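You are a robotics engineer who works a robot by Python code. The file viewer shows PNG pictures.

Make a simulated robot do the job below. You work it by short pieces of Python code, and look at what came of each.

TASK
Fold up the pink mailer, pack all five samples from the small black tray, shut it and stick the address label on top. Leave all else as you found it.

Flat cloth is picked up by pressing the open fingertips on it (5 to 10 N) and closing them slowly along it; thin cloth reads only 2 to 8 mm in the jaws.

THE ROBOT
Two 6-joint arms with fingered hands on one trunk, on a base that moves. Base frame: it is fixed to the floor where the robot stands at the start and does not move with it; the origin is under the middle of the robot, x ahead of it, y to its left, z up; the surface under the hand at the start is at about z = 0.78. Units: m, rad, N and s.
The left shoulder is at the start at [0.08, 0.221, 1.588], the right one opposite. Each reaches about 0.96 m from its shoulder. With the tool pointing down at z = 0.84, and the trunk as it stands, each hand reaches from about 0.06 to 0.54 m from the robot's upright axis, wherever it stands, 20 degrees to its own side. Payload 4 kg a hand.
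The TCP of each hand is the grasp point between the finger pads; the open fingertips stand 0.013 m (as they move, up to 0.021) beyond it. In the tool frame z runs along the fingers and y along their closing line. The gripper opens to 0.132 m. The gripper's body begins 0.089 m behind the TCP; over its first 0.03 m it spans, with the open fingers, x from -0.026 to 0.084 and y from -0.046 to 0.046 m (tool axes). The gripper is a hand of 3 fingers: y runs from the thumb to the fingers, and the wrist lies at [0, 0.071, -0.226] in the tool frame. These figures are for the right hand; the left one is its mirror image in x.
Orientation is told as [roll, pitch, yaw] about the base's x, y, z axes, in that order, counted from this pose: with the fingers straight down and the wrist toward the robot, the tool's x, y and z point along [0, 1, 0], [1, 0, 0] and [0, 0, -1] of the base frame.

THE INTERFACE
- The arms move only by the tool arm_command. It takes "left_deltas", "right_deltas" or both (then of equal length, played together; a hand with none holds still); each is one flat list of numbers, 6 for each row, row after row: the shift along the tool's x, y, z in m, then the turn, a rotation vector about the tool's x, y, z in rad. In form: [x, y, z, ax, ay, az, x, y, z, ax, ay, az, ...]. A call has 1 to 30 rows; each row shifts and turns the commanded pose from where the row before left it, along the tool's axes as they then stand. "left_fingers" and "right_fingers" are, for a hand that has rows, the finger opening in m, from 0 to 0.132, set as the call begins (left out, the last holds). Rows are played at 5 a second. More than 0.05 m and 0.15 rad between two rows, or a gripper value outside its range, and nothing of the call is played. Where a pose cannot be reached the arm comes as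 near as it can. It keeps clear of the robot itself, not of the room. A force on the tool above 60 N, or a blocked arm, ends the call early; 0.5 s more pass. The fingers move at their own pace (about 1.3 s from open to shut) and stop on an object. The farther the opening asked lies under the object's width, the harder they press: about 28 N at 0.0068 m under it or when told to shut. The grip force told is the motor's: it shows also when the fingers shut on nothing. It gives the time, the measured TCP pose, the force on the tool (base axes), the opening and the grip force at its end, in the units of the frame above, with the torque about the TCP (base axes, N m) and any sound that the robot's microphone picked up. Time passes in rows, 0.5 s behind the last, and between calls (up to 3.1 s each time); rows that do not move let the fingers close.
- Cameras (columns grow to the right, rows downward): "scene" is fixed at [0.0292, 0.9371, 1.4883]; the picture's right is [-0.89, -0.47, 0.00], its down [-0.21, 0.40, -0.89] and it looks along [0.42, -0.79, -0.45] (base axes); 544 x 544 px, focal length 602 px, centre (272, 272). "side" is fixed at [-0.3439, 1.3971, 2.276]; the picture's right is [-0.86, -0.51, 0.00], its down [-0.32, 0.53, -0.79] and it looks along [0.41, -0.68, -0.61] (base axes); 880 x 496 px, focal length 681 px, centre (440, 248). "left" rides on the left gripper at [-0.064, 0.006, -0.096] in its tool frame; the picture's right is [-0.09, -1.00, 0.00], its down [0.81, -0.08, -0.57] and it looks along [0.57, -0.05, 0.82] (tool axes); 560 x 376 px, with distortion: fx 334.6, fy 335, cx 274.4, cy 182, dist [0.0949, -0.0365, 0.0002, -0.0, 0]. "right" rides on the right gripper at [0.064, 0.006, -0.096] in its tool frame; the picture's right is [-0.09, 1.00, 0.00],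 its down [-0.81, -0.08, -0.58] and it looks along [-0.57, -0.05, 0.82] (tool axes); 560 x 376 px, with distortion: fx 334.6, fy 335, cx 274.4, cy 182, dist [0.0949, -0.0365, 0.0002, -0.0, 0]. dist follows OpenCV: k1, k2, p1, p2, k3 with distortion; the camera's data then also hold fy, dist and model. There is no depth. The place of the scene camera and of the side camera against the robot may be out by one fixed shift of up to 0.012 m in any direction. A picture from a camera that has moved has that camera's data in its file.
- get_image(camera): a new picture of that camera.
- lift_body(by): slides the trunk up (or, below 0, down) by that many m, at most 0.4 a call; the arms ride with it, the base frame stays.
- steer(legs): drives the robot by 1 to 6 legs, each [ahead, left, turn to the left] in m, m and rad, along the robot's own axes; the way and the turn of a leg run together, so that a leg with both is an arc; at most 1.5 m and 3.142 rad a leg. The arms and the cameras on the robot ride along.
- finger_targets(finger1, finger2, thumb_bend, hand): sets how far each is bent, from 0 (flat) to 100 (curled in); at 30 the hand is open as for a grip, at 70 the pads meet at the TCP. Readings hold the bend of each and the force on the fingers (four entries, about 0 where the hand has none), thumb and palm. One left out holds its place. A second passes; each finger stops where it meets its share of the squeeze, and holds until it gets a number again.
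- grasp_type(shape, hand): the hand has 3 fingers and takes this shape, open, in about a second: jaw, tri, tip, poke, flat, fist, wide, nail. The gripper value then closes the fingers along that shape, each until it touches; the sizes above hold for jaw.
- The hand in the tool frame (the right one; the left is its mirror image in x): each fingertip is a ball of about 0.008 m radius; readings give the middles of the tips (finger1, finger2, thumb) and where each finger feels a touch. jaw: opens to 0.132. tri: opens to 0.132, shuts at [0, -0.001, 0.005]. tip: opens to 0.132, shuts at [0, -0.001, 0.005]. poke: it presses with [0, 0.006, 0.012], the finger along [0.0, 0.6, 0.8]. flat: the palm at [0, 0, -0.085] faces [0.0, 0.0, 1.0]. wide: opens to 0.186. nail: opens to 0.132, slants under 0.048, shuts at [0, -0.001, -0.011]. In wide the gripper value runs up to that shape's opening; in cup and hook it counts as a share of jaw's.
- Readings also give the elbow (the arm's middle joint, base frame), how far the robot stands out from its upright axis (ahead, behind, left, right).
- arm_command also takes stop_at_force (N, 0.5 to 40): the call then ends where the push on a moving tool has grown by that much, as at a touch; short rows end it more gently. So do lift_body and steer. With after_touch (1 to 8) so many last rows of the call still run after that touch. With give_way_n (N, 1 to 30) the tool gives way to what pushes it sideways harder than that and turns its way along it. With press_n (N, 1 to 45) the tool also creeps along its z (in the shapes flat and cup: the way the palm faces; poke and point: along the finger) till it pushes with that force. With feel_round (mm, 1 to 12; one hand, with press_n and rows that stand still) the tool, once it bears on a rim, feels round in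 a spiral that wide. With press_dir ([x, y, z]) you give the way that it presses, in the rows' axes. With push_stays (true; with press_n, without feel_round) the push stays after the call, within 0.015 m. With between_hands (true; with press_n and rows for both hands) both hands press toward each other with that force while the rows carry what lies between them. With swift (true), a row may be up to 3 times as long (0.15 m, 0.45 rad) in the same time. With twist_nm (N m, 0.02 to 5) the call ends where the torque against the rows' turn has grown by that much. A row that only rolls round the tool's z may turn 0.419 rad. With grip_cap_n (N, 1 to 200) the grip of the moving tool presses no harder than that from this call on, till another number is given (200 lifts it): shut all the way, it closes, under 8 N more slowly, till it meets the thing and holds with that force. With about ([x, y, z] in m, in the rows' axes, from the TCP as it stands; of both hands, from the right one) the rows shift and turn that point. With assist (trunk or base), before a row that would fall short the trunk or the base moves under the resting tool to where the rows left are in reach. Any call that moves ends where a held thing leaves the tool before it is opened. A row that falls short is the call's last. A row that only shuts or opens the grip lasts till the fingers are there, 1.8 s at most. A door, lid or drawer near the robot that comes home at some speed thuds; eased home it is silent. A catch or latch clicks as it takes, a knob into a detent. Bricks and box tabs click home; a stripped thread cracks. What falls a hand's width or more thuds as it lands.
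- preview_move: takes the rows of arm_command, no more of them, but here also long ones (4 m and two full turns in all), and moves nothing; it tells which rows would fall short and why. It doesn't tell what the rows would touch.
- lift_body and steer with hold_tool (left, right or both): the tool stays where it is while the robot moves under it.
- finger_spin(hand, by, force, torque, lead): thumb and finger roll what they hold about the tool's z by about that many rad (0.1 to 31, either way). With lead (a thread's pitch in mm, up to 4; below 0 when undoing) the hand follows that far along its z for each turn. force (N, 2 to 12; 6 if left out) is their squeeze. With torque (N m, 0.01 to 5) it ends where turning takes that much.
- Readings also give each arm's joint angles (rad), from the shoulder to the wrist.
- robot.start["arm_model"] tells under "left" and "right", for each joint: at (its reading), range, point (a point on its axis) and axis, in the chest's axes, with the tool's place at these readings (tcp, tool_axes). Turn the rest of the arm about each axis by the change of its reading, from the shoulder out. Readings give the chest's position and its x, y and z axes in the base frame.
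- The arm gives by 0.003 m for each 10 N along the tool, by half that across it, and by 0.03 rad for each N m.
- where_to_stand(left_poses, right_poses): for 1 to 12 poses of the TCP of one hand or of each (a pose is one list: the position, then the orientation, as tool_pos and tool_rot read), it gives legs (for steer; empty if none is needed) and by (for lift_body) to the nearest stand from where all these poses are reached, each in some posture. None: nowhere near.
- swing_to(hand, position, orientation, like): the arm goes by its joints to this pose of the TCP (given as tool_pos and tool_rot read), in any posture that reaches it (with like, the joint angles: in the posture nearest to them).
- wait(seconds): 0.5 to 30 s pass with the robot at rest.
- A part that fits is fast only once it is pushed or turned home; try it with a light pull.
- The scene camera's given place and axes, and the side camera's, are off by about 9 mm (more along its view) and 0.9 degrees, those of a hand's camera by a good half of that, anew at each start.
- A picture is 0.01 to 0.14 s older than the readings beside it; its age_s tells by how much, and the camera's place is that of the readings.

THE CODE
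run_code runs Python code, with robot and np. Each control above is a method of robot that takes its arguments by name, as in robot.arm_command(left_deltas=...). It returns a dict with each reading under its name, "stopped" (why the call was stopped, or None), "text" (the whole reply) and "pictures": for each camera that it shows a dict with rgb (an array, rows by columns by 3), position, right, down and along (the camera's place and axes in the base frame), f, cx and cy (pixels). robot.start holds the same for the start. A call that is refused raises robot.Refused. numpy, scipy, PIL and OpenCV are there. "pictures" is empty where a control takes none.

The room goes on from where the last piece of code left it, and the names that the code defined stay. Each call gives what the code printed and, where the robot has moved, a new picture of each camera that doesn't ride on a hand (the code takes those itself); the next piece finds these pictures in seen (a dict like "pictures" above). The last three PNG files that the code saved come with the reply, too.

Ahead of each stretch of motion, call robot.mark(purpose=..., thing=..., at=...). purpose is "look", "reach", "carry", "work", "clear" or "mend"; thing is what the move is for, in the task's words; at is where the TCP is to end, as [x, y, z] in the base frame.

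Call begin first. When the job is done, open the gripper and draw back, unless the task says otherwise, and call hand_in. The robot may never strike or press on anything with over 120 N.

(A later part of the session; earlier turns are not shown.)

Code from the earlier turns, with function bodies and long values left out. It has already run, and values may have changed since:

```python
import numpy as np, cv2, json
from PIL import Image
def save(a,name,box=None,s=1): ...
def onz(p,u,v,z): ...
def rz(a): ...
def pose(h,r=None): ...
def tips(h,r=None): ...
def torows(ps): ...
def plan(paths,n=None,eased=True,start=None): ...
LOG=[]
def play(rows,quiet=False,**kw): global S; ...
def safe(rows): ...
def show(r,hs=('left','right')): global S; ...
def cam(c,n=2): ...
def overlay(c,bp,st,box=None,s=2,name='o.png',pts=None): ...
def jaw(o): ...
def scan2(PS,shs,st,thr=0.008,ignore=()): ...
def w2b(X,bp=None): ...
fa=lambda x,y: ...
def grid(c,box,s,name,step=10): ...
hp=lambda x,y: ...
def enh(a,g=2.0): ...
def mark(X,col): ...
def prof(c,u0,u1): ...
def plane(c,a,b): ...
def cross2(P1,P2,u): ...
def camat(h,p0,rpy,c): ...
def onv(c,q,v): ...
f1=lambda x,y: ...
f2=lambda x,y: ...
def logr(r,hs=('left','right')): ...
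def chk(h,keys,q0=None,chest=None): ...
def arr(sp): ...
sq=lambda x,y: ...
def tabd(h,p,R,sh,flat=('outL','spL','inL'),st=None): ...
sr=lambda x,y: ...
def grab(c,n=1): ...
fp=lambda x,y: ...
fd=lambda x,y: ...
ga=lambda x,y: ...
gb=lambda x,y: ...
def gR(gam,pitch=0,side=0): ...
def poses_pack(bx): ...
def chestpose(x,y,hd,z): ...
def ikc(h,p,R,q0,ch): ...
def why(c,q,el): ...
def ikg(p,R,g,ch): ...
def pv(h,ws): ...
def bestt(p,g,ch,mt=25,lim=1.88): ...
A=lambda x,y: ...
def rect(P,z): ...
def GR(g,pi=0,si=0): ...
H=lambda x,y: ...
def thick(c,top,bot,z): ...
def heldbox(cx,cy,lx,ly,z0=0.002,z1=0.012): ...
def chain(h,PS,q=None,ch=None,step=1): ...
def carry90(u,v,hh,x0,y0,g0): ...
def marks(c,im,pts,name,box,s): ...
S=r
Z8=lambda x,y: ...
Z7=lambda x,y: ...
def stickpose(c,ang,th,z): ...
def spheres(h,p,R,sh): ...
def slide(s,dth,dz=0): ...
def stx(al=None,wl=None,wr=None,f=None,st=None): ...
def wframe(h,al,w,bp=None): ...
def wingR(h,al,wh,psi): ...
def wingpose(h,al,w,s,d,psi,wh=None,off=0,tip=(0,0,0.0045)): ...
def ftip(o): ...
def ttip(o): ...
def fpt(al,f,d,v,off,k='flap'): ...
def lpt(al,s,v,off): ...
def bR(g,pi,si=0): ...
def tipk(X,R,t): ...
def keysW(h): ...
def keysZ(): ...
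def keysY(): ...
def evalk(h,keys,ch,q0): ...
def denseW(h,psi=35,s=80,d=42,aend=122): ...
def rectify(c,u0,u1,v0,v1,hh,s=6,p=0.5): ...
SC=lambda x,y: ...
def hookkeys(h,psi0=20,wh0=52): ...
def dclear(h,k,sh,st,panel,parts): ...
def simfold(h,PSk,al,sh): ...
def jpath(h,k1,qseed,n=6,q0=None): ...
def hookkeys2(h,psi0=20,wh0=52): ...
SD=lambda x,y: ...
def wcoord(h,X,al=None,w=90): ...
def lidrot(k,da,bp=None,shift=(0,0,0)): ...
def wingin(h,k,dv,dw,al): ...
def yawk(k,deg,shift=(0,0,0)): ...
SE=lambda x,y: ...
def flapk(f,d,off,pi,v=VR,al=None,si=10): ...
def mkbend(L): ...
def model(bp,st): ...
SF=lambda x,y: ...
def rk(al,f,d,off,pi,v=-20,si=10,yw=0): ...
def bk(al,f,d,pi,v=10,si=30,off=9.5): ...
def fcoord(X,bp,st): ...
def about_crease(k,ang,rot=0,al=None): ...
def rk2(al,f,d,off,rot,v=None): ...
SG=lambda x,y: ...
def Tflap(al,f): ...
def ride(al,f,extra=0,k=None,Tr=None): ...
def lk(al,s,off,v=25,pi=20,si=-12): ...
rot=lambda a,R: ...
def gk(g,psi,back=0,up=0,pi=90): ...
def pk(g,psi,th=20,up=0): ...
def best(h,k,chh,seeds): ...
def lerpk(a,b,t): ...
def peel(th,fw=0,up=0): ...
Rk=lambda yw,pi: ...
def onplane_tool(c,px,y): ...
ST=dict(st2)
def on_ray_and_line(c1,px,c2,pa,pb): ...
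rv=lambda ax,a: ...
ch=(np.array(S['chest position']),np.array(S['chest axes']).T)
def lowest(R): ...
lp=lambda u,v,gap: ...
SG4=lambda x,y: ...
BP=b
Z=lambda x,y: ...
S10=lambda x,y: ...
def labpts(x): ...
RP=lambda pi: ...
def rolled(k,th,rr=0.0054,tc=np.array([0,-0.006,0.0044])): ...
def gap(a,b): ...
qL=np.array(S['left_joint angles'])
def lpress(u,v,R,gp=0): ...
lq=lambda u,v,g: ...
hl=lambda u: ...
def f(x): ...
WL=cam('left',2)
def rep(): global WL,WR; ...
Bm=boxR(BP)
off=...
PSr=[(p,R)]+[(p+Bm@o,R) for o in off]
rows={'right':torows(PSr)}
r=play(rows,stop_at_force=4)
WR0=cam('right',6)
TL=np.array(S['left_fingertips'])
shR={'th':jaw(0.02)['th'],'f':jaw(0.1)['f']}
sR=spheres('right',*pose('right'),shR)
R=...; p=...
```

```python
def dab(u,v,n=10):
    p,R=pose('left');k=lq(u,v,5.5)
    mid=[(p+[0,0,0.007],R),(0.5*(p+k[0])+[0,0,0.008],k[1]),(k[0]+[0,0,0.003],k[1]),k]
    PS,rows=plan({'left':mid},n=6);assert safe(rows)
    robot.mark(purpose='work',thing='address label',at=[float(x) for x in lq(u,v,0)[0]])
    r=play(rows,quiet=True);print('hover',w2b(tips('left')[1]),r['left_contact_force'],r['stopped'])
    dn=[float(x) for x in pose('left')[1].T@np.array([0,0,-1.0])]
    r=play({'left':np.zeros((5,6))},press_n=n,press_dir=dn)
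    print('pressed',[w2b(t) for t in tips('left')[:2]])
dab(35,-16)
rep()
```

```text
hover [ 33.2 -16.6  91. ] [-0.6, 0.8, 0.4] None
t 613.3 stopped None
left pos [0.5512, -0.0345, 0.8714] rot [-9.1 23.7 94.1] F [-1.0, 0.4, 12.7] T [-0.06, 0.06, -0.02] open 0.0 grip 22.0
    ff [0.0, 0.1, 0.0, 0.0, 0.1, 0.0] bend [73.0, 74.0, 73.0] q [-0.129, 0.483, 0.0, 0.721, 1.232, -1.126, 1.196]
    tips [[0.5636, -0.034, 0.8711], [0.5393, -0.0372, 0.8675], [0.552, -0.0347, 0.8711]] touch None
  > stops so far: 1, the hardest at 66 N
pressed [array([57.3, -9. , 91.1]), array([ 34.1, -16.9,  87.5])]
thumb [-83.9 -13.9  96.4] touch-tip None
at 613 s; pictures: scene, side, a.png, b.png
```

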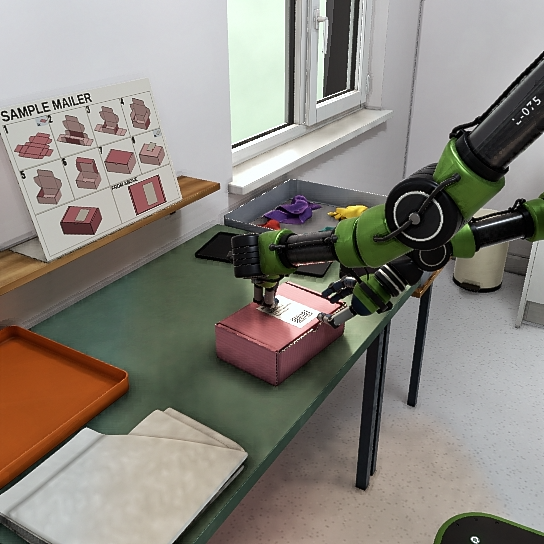

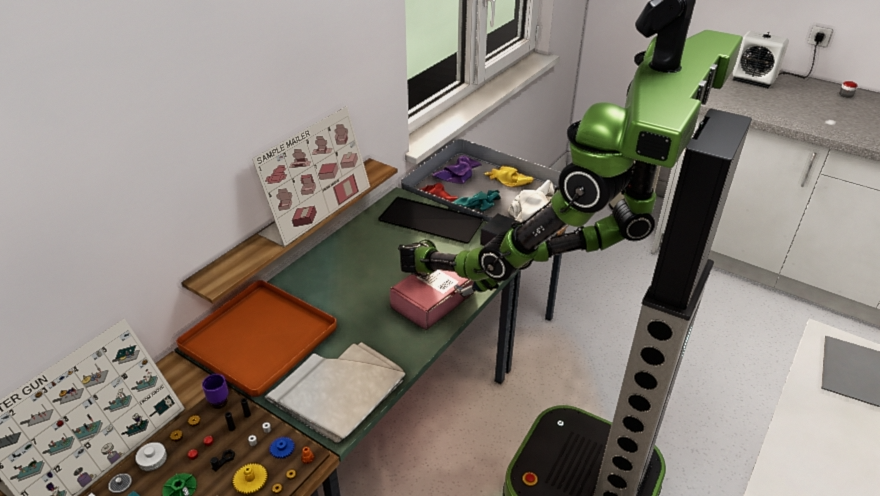

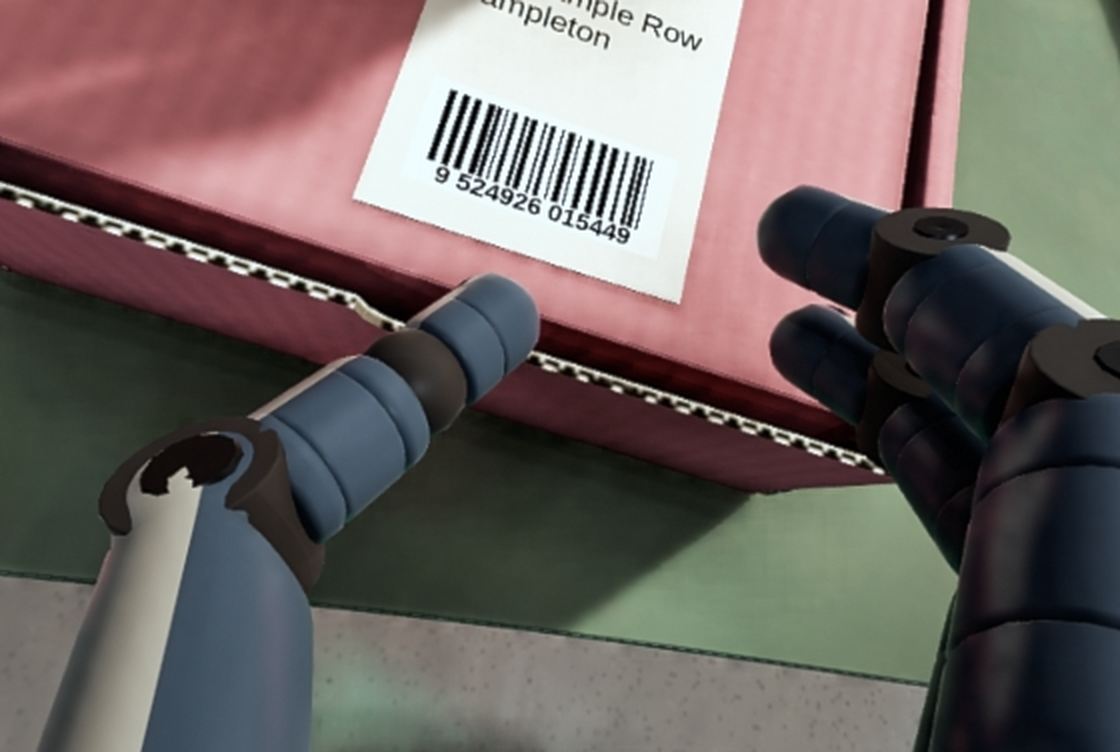

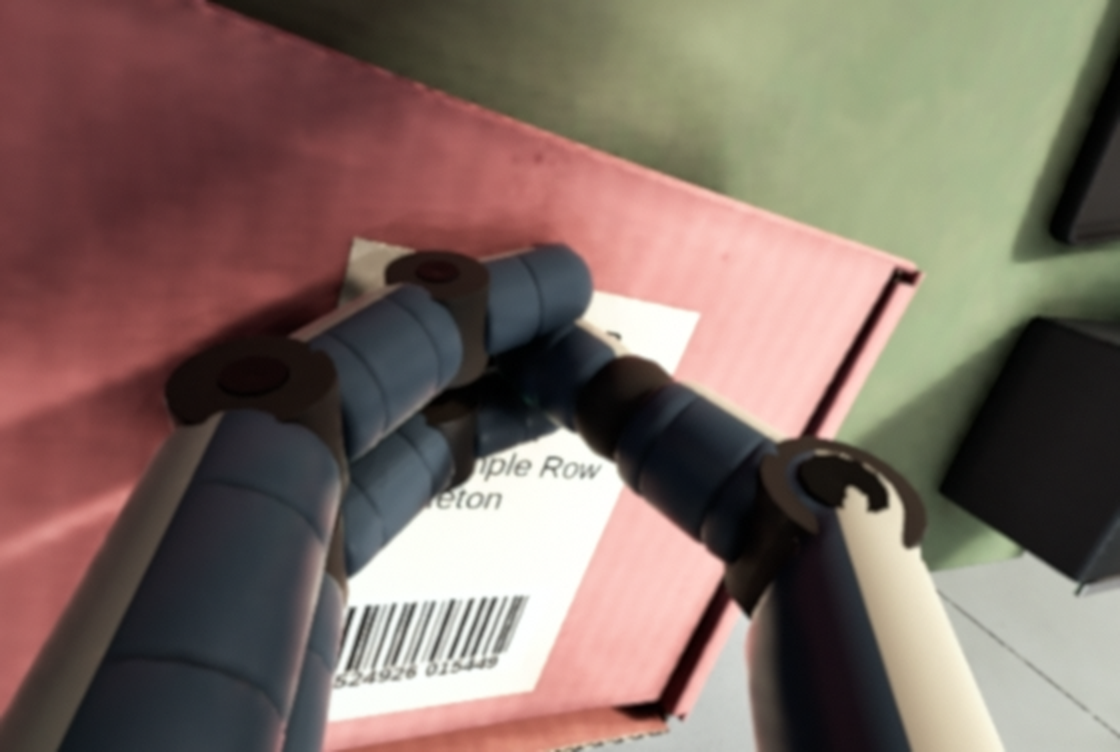

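```python
dab(-1,-16)
dab(-39,-16)
rep()
WR1=cam('right',6);save(WR1['rgb'],'c.png',(160,0,380,170),5)
```

```text
hover [ -2.2 -15.2  89.6] [0.1, 0.3, 0.0] None
t 616.0 stopped None
left pos [0.5155, -0.0272, 0.8704] rot [-9.1 23.7 94.1] F [-4.4, 0.1, 11.0] T [-0.06, 0.14, 0.0] open 0.0 grip 21.2
    ff [0.0, 0.0, 0.0, 0.1, 0.1, 0.1] bend [73.0, 74.0, 73.0] q [-0.12, 0.342, 0.0, 0.942, 1.196, -1.162, 1.276]
    tips [[0.5286, -0.0262, 0.8687], [0.5043, -0.03, 0.8668], [0.5154, -0.0273, 0.8687]] touch None
  > stops so far: 1, the hardest at 66 N
pressed [array([21.4, -8.2, 88.7]), array([ -1.7, -16.7,  86.8])]
hover [-39.4 -14.1  87.7] [0.2, 0.6, 0.3] None
t 618.9 stopped None
left pos [0.4806, -0.0197, 0.8688] rot [-9.6 23.9 93.9] F [-3.7, 1.7, 11.3] T [0.0, 0.13, -0.04] open 0.0 grip 22.5
    ff [0.0, 0.0, 0.1, 0.0, 0.1, 0.1] bend [73.0, 74.0, 73.0] q [-0.113, 0.213, 0.0, 1.121, 1.183, -1.183, 1.312]
    tips [[0.4937, -0.0187, 0.8672], [0.4695, -0.0223, 0.8656], [0.4802, -0.019, 0.8687]] touch None
  > stops so far: 1, the hardest at 66 N
pressed [array([-14.3,  -7.6,  87.2]), array([-37.3, -15.9,  85.6])]
thumb [-84.1 -13.7  96.5] touch-tip None
at 619 s; pictures: scene, side, a.png, b.png, c.png
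```

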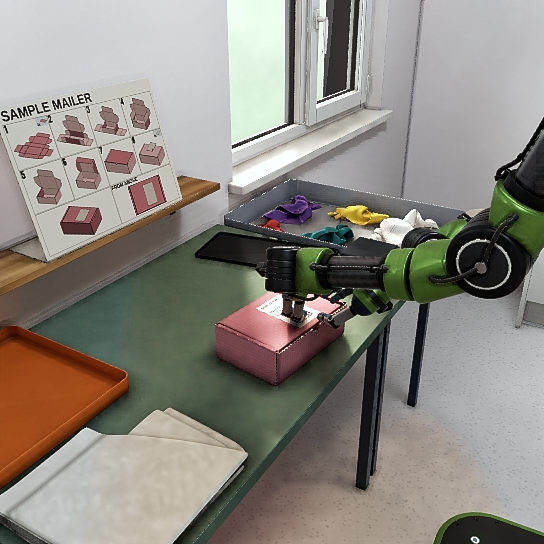

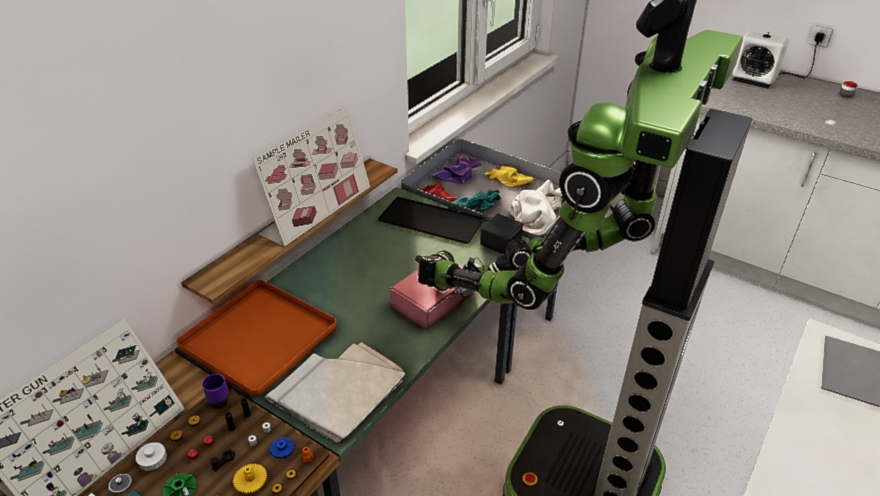

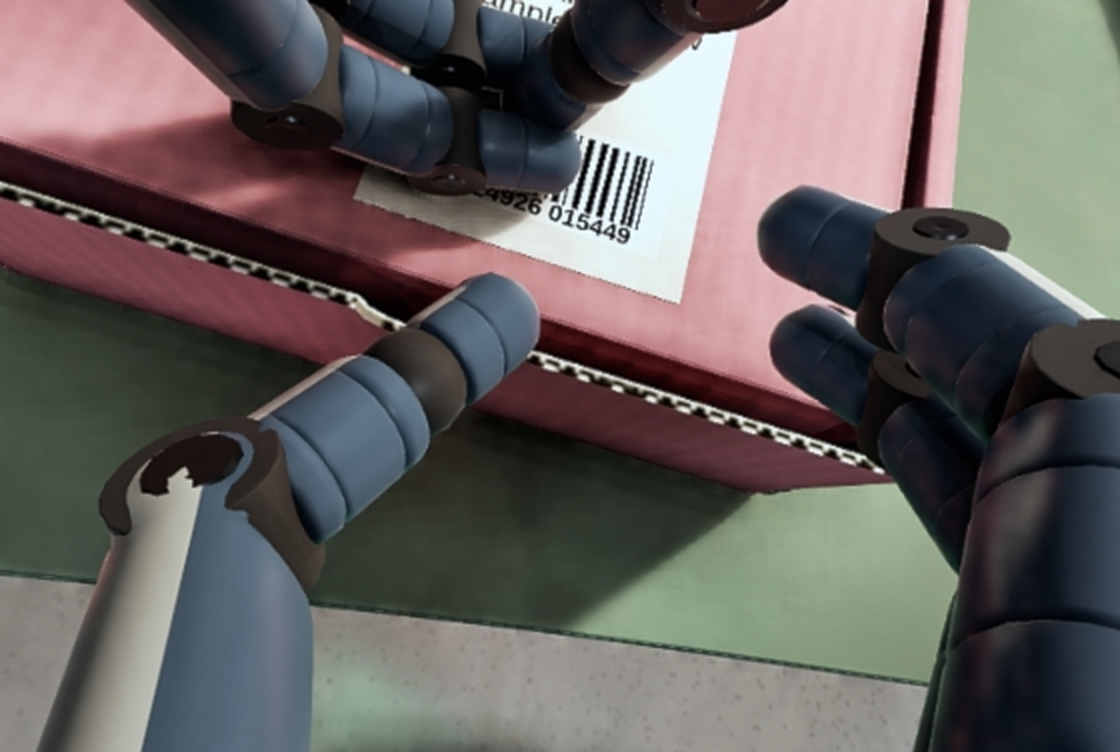

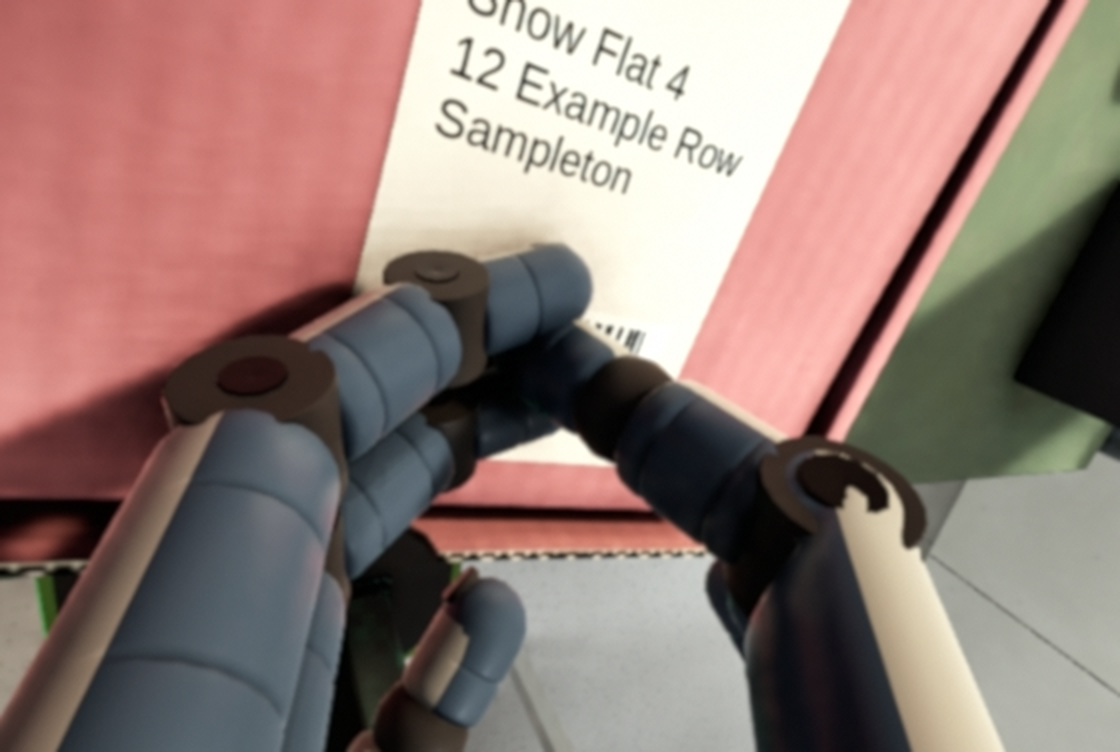

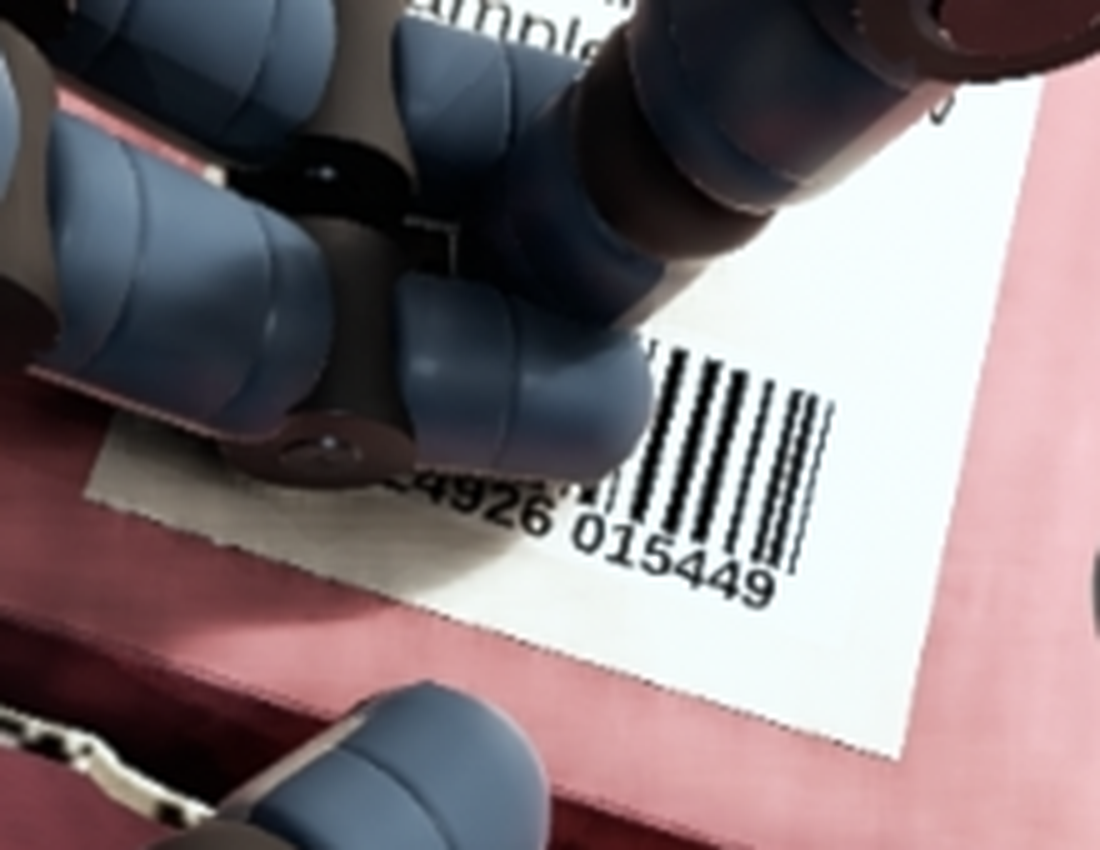

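```python
pL,RL=pose('left');pR,RR=pose('right')
wL=[(pL+[0,0.002,0.045],RL),(pL+[-0.03,0.06,0.13],bR(90,16,-12)),(pL+[-0.08,0.15,0.19],bR(60,16,-5))]
wR=[(pR+[-0.03,-0.015,0.025],RR),(pR+[-0.06,-0.08,0.08],RR@rz(-10)),(pR+[-0.08,-0.15,0.14],RR@rz(-20))]
PS,rows=plan({'left':wL,'right':wR},n=12)
# brisk first lift for the left hand so that its opening fingers stay off the lid
n=len(PS['left'])-1
for i in range(1,n):
    p,R=PS['left'][i];zmin=pL[2]+[0,0.009,0.022,0.037,0.052][i] if i<5 else 0
    PS['left'][i]=(np.r_[p[:2],max(p[2],zmin)],R)
rows['left']=torows(PS['left'])
print(n,[np.round(w2b(p)).tolist() for p,R in PS['left']])
w=scan2(PS,{'left':lambda i:jaw(min(0.1,0.022*i)),'right':lambda i:{'th':jaw(min(0.1,0.02+0.022*i))['th'],'f':jaw(0.1)['f']}},ST,thr=0.010)
print(safe(rows))
```

```text
12 [[-27.0, -11.0, 89.0], [-27.0, -11.0, 101.0], [-27.0, -10.0, 126.0], [-31.0, -4.0, 155.0], [-42.0, 10.0, 181.0], [-56.0, 28.0, 203.0], [-70.0, 44.0, 221.0], [-82.0, 59.0, 236.0], [-94.0, 74.0, 250.0], [-107.0, 89.0, 262.0], [-120.0, 104.0, 272.0], [-130.0, 115.0, 277.0], [-134.0, 120.0, 279.0]]
  near: {('l', 'f2', 'lid'): (0.6, 0), ('l', 'thtip', 'lid'): (1.5, 0), ('l', 'f1', 'lid'): (3.8, 0), ('l', 'f2tip', 'lid'): (-3.0, 0), ('l', 'f1tip', 'lid'): (0.1, 0)}
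preview: left hand would fall short: row 10, 11, 12 (row 10: joint 5 at its end (1 is at the shoulder); short by 0.024 m and 0.105 rad; no clear posture reaches the last pose from here; it does with the base 0.141 m ahead and 0.141 to the left; it does with the tool turned by [0.017, -0.262, 0.035] rad about the base axes; with assist the robot looks for a place from which the rows are in reach)
left fingertips at the last pose, as now bent (base frame): [[0.409, 0.122, 1.056], [0.391, 0.137, 1.05], [0.4, 0.13, 1.055]]
right fingertips at the last pose, as now bent (base frame): [[0.366, -0.202, 1.047], [0.354, -0.22, 1.036], [0.341, -0.165, 1.013]]
False
at 619 s; pictures: scene, side
```

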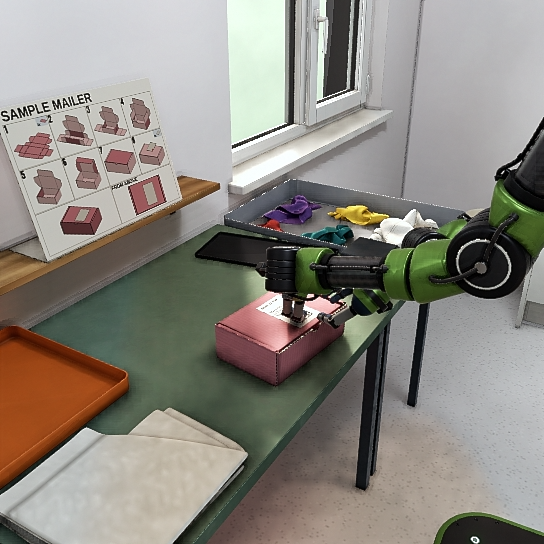

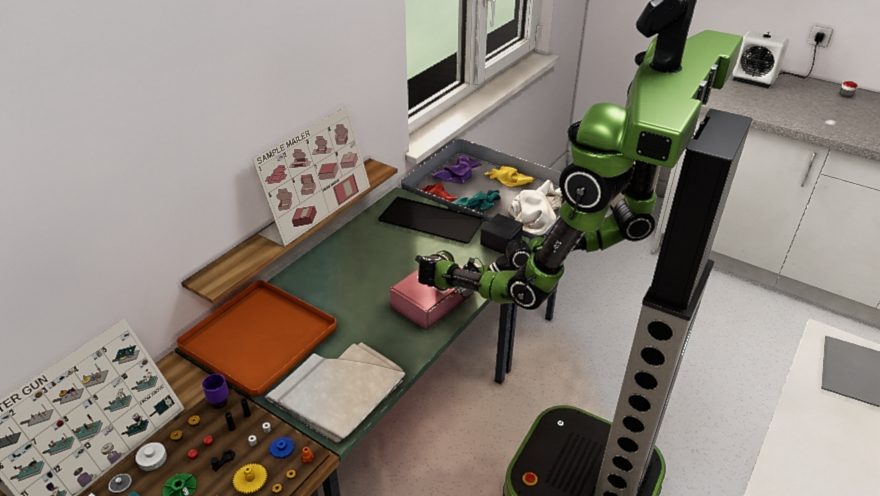

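```python
wL=[(pL+[0,0.002,0.04],RL),(pL+[0.0,0.04,0.11],bR(105,19,-15)),(pL+[0.01,0.10,0.16],bR(100,24,-8))]
PS,rows=plan({'left':wL,'right':wR},n=11)
n=len(PS['left'])-1
for i in range(1,n):
    p,R=PS['left'][i];zmin=pL[2]+[0,0.009,0.022,0.037,0.052][i] if i<5 else 0
    PS['left'][i]=(np.r_[p[:2],max(p[2],zmin)],R)
rows['left']=torows(PS['left'])
print(n,[np.round(w2b(p)).tolist() for p,R in PS['left']])
w=scan2(PS,{'left':lambda i:jaw(min(0.1,0.022*i)),'right':lambda i:{'th':jaw(min(0.1,0.02+0.022*i))['th'],'f':jaw(0.1)['f']}},ST,thr=0.010)
assert safe(rows) and all(v[1]==0 for v in w.values())
robot.mark(purpose='clear',thing='pink mailer',at=[float(x) for x in wL[-1][0]])
play(rows,left_fingers=0.1,right_fingers=0.1,grip_cap_n=200)
WR=cam('right',3);WL=cam('left',3);C3=cam('scene',4)
save(WR['rgb'],'a.png',s=2);save(WL['rgb'],'b.png',s=2);save(C3['rgb'],'c.png',(180,220,370,400),5)
```

```text
11 [[-27.0, -11.0, 89.0], [-27.0, -11.0, 98.0], [-27.0, -10.0, 113.0], [-27.0, -8.0, 134.0], [-29.0, -2.0, 154.0], [-31.0, 9.0, 174.0], [-34.0, 22.0, 191.0], [-36.0, 35.0, 207.0], [-37.0, 50.0, 222.0], [-37.0, 68.0, 235.0], [-37.0, 82.0, 245.0], [-36.0, 89.0, 249.0]]
  near: {('l', 'f2', 'lid'): (0.6, 0), ('l', 'thtip', 'lid'): (1.5, 0), ('l', 'f1', 'lid'): (3.8, 0), ('l', 'f2tip', 'lid'): (-3.0, 0), ('l', 'f1tip', 'lid'): (0.1, 0)}
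t 621.7 stopped None
left pos [0.4895, 0.0814, 1.0252] rot [-22.6  11.1  85.1] F [0.0, -0.1, -0.5] T [0.01, -0.02, 0.01] open 0.1004 grip 0.1
    ff [0.0, 0.0, 0.0, 0.0, 0.1, 0.0] bend [40.0, 40.0, 39.0] q [0.035, 0.113, 0.0, 1.759, 0.923, -1.55, 1.478]
    tips [[0.5069, 0.1371, 1.0143], [0.4847, 0.1368, 1.0047], [0.4858, 0.0227, 1.0328]] touch None
right pos [0.3415, -0.1726, 1.0225] rot [ 45.9 -30.8 -69.3] F [0.2, -0.5, 0.6] T [0.01, 0.0, 0.0] open 0.1009 grip 0.2
    ff [0.0, 0.0, 0.0, 0.0, 0.0, 0.1] bend [40.0, 40.0, 39.0] q [-0.257, -0.513, 0.0, 2.248, 0.368, -1.176, 0.942]
    tips [[0.3694, -0.2115, 1.0562], [0.357, -0.2267, 1.0421], [0.3268, -0.1259, 0.9904]] touch None
  > stops so far: 1, the hardest at 66 N
at 622 s; pictures: scene, side, a.png, b.png, c.png
```

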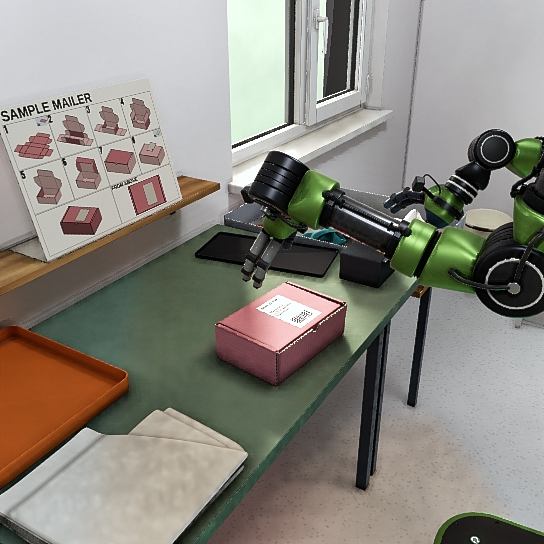

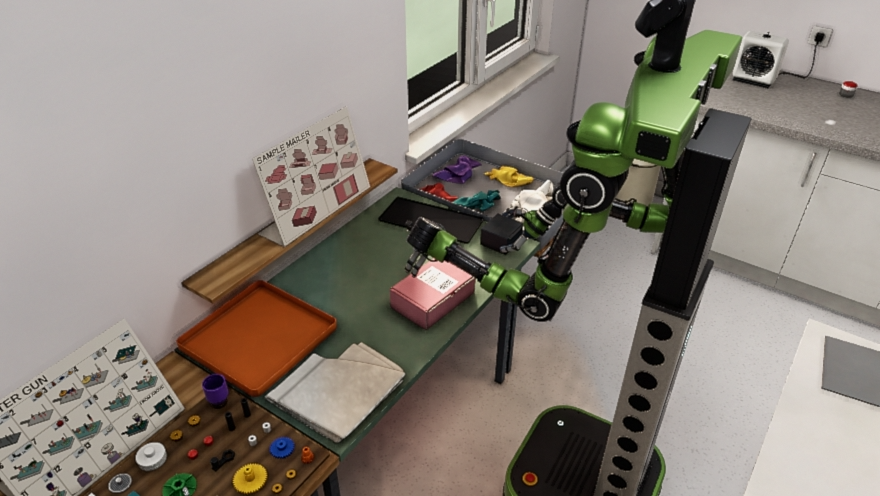

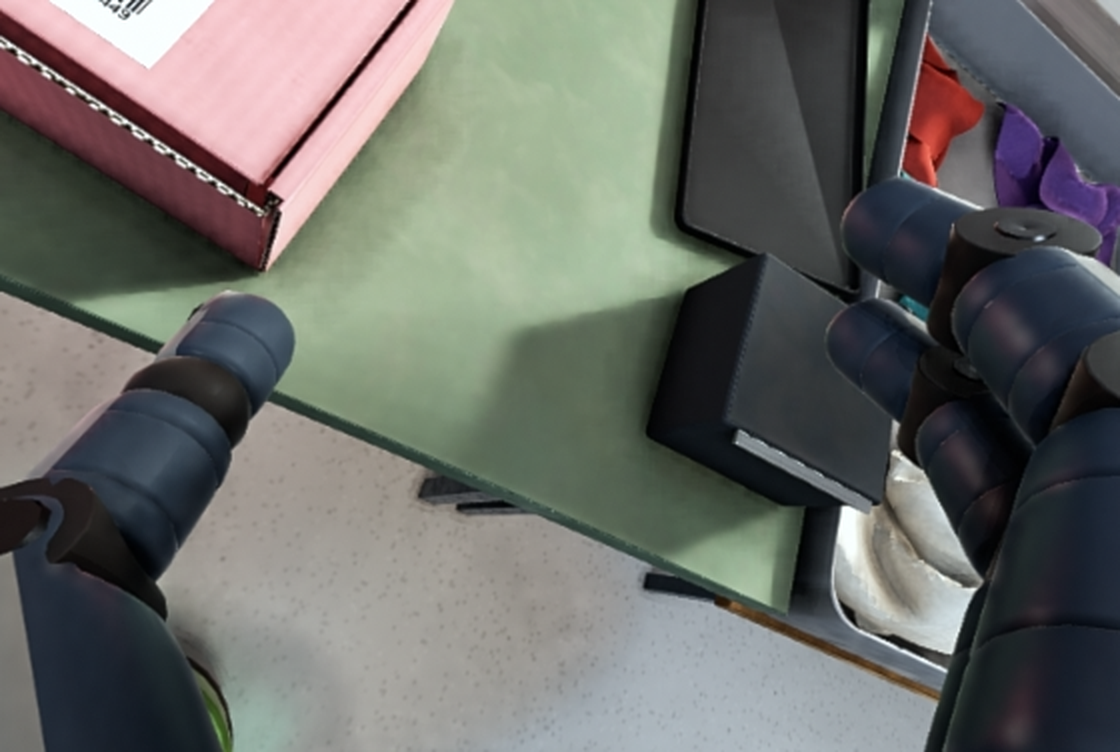

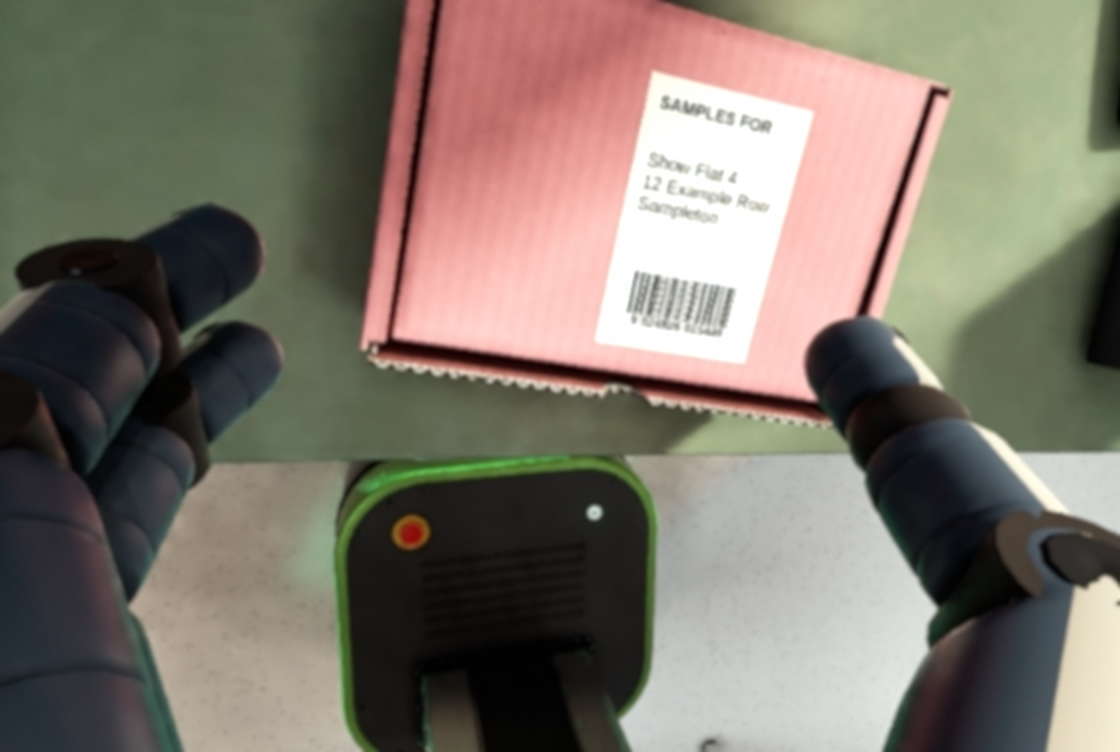

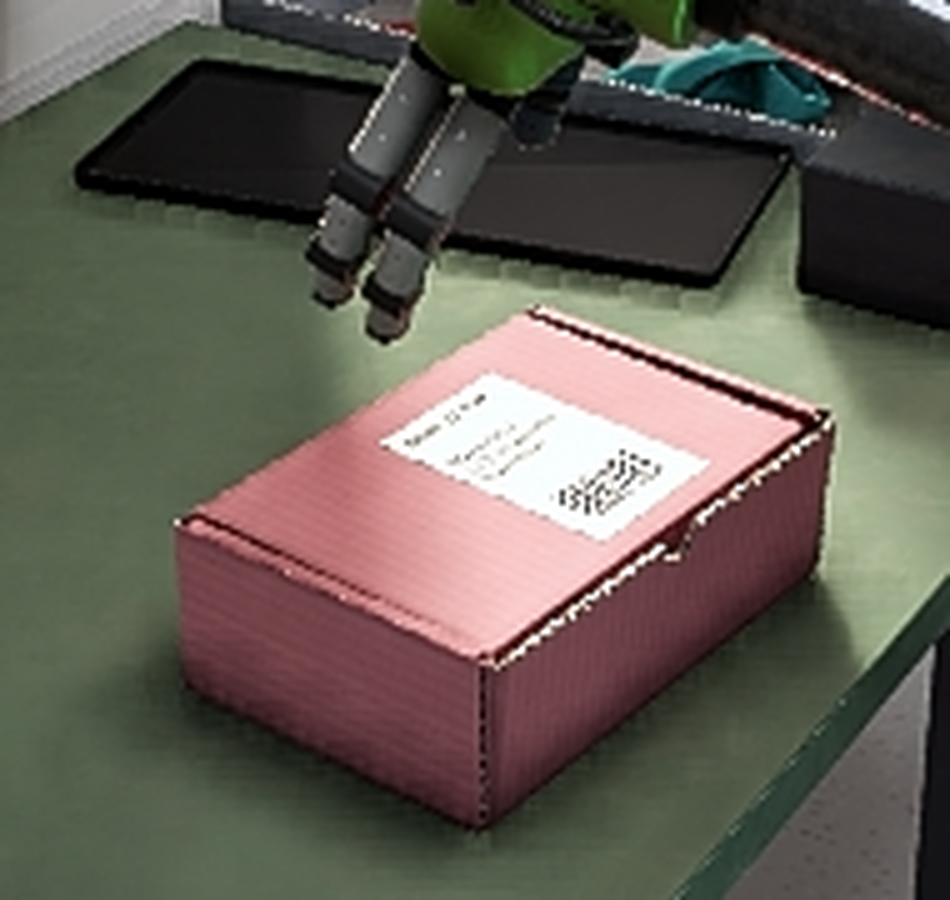

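```python
A0=cam('left',3)
r=robot.wait(seconds=3);show(r,())
A1=cam('left',3);C5=cam('scene',4);D5=cam('side',4)
d=np.abs(cv2.GaussianBlur(A0['rgb'].astype(float),(5,5),0)-cv2.GaussianBlur(A1['rgb'].astype(float),(5,5),0)).max(2)[0:215,175:480];print('hold diff',d.mean(),np.percentile(d,99.9))
s0=robot.start['pictures']
Image.fromarray(np.hstack([s0['scene']['rgb'],C5['rgb']])).save('a.png')
Image.fromarray(np.vstack([s0['side']['rgb'],D5['rgb']])).save('b.png')
save(C5['rgb'],'c.png',(0,70,200,270),5)
for nm,px,u in [('farL',(653,71),56),('farR',(812,110),56),('nearL',(596,342),-59),('nearR',(745,363),-59),('lidFL',(391,339),-72),('lidBR',(932,87),80)]: print(nm,w2b(onz(WL,*H(*px),hl(u))))
```

```text
t 624.7 stopped None
  > stops so far: 1, the hardest at 66 N
hold diff 3.5784762199771256 14.717015625000158
farL [56.8 21.  81.5]
farR [ 58.4 -54.4  81.5]
nearL [-58.   19.3  78.9]
nearR [-56.5 -56.5  78.9]
lidFL [-71.  108.6  78.6]
lidBR [  79.7 -108.5   82. ]
at 625 s; pictures: scene, side, a.png, b.png, c.png
```

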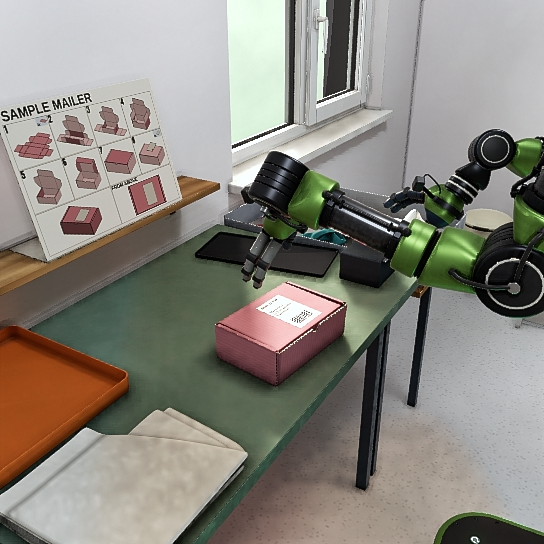

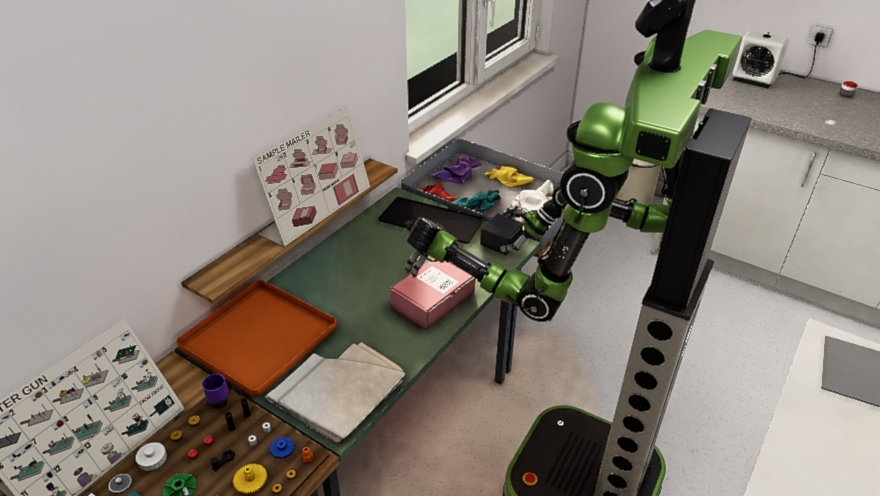

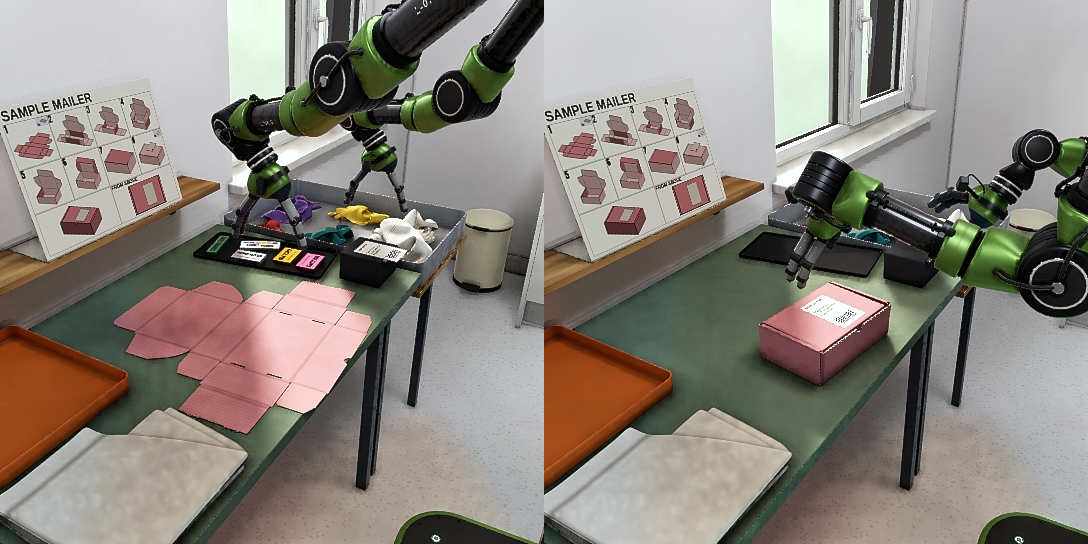

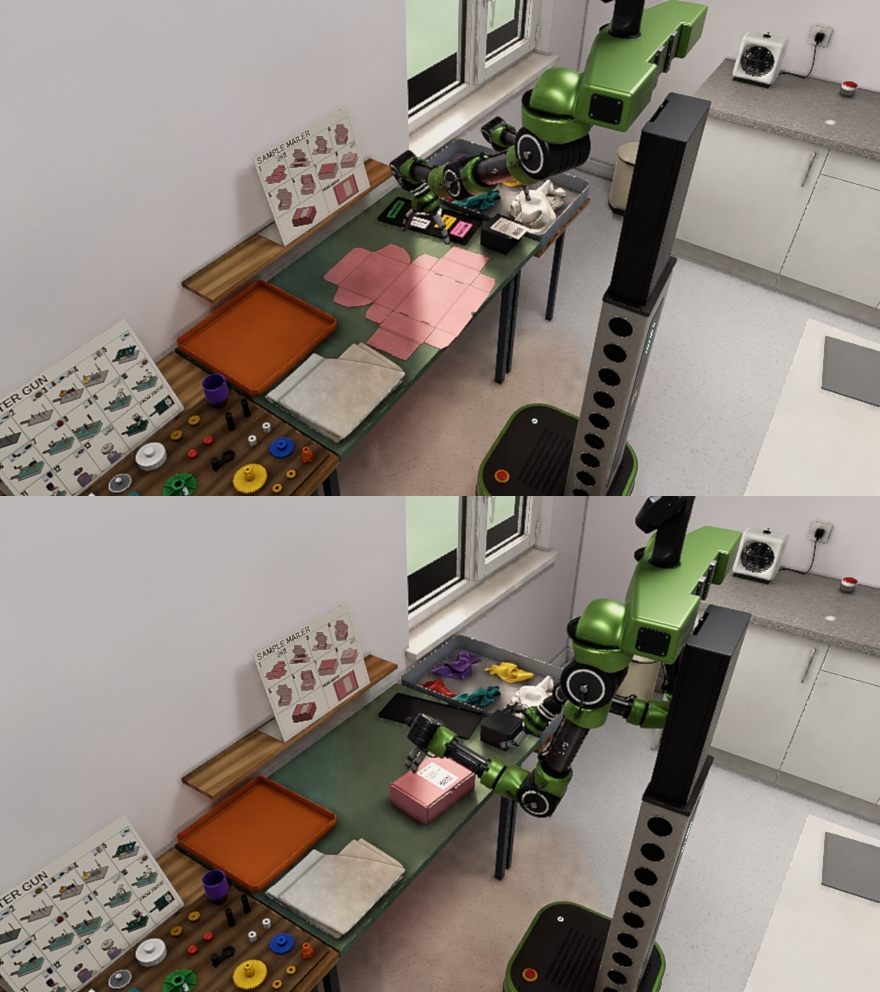

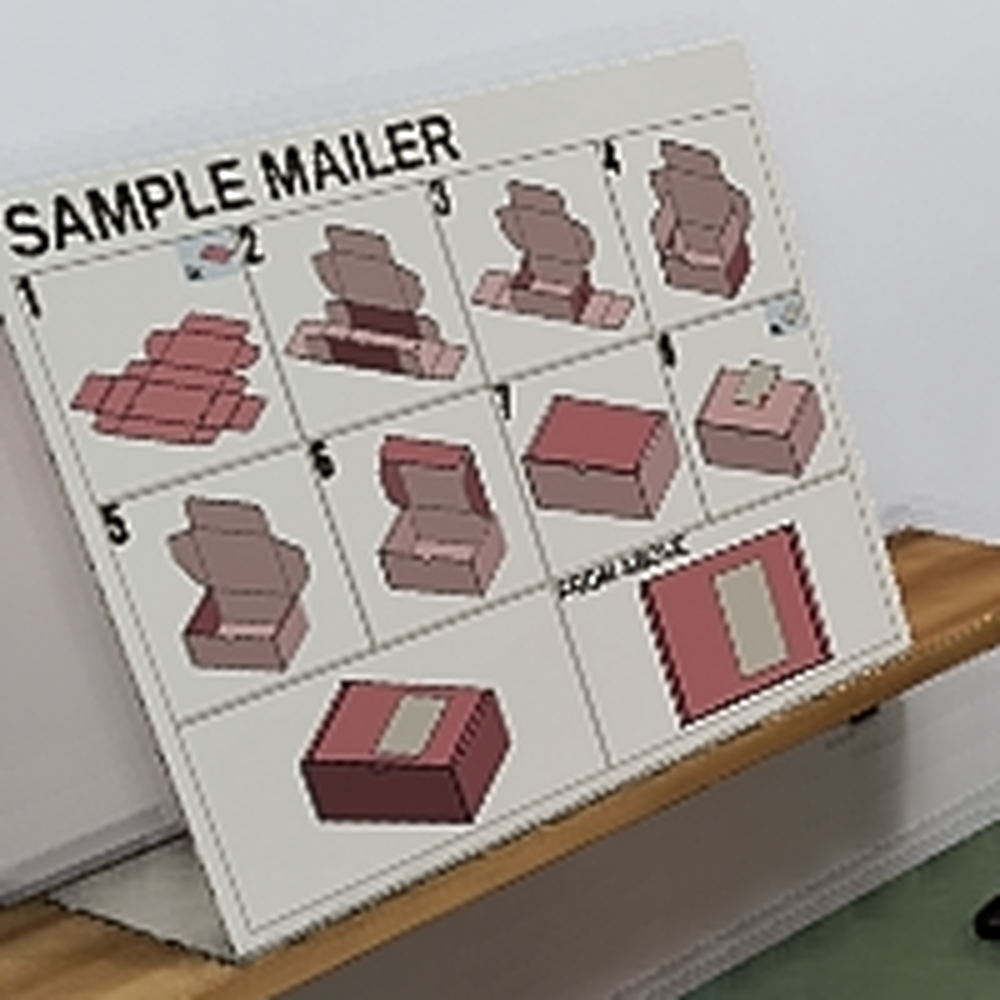

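```python
g=lambda c:cv2.GaussianBlur(cv2.cvtColor(c['rgb'],cv2.COLOR_RGB2GRAY).astype(np.float32),(3,3),0)
a,b_=g(A0),g(A1)
for nm,(x0,y0,x1,y1) in {'label':(290,25,415,190),'front-left corner':(170,145,235,200),'back-right corner':(440,25,490,80)}.items():
    M=np.eye(2,3,dtype=np.float32);cc,M=cv2.findTransformECC(a[y0:y1,x0:x1],b_[y0:y1,x0:x1],M,cv2.MOTION_TRANSLATION);print(nm,np.round(M[:,2],2),round(cc,4))
overlay(C5,BP,ST,(200,265,360,395),6,'a.png');save(A1['rgb'],'b.png',(170,0,490,230),3.5)
```

```text
label [-0.08 -0.07] 0.9988
front-left corner [-0.18  0.09] 0.9992
back-right corner [ 0.02 -0.22] 0.9892
at 625 s; pictures: a.png, b.png
```

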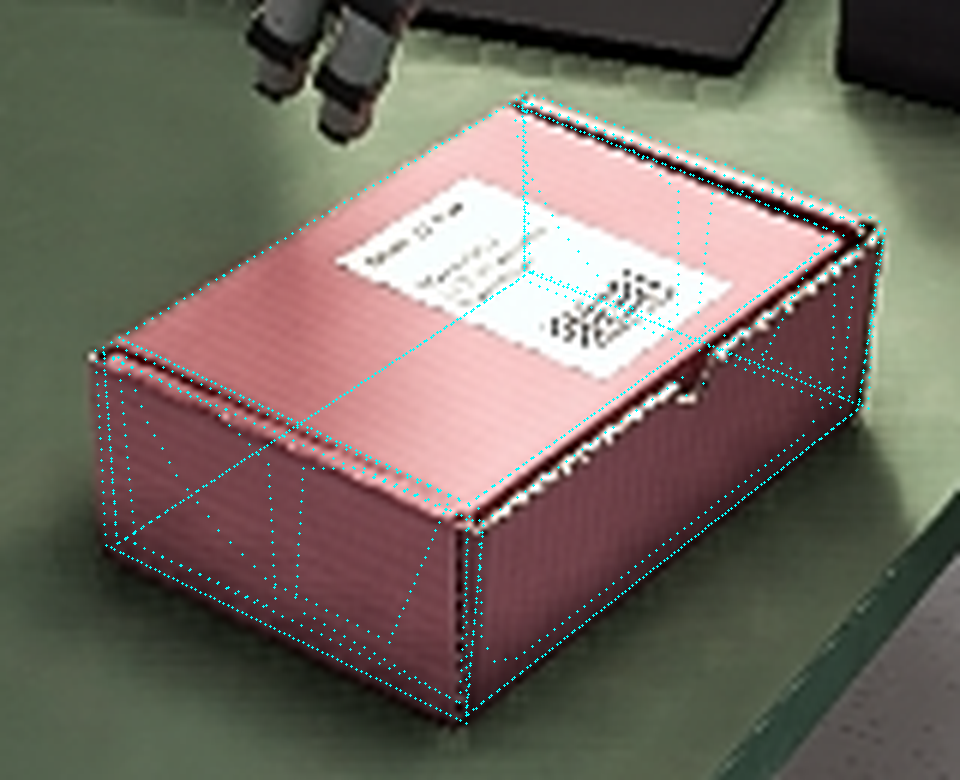

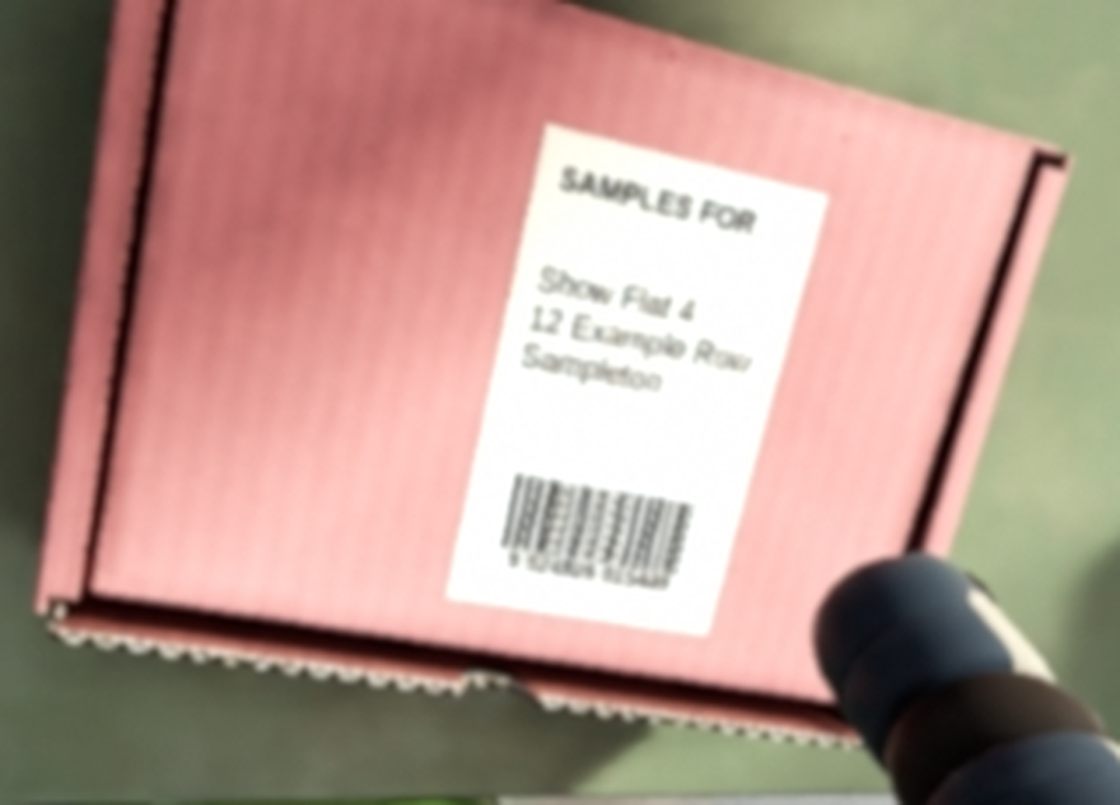

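Request:
hand_in()

```text
Handed in.
```

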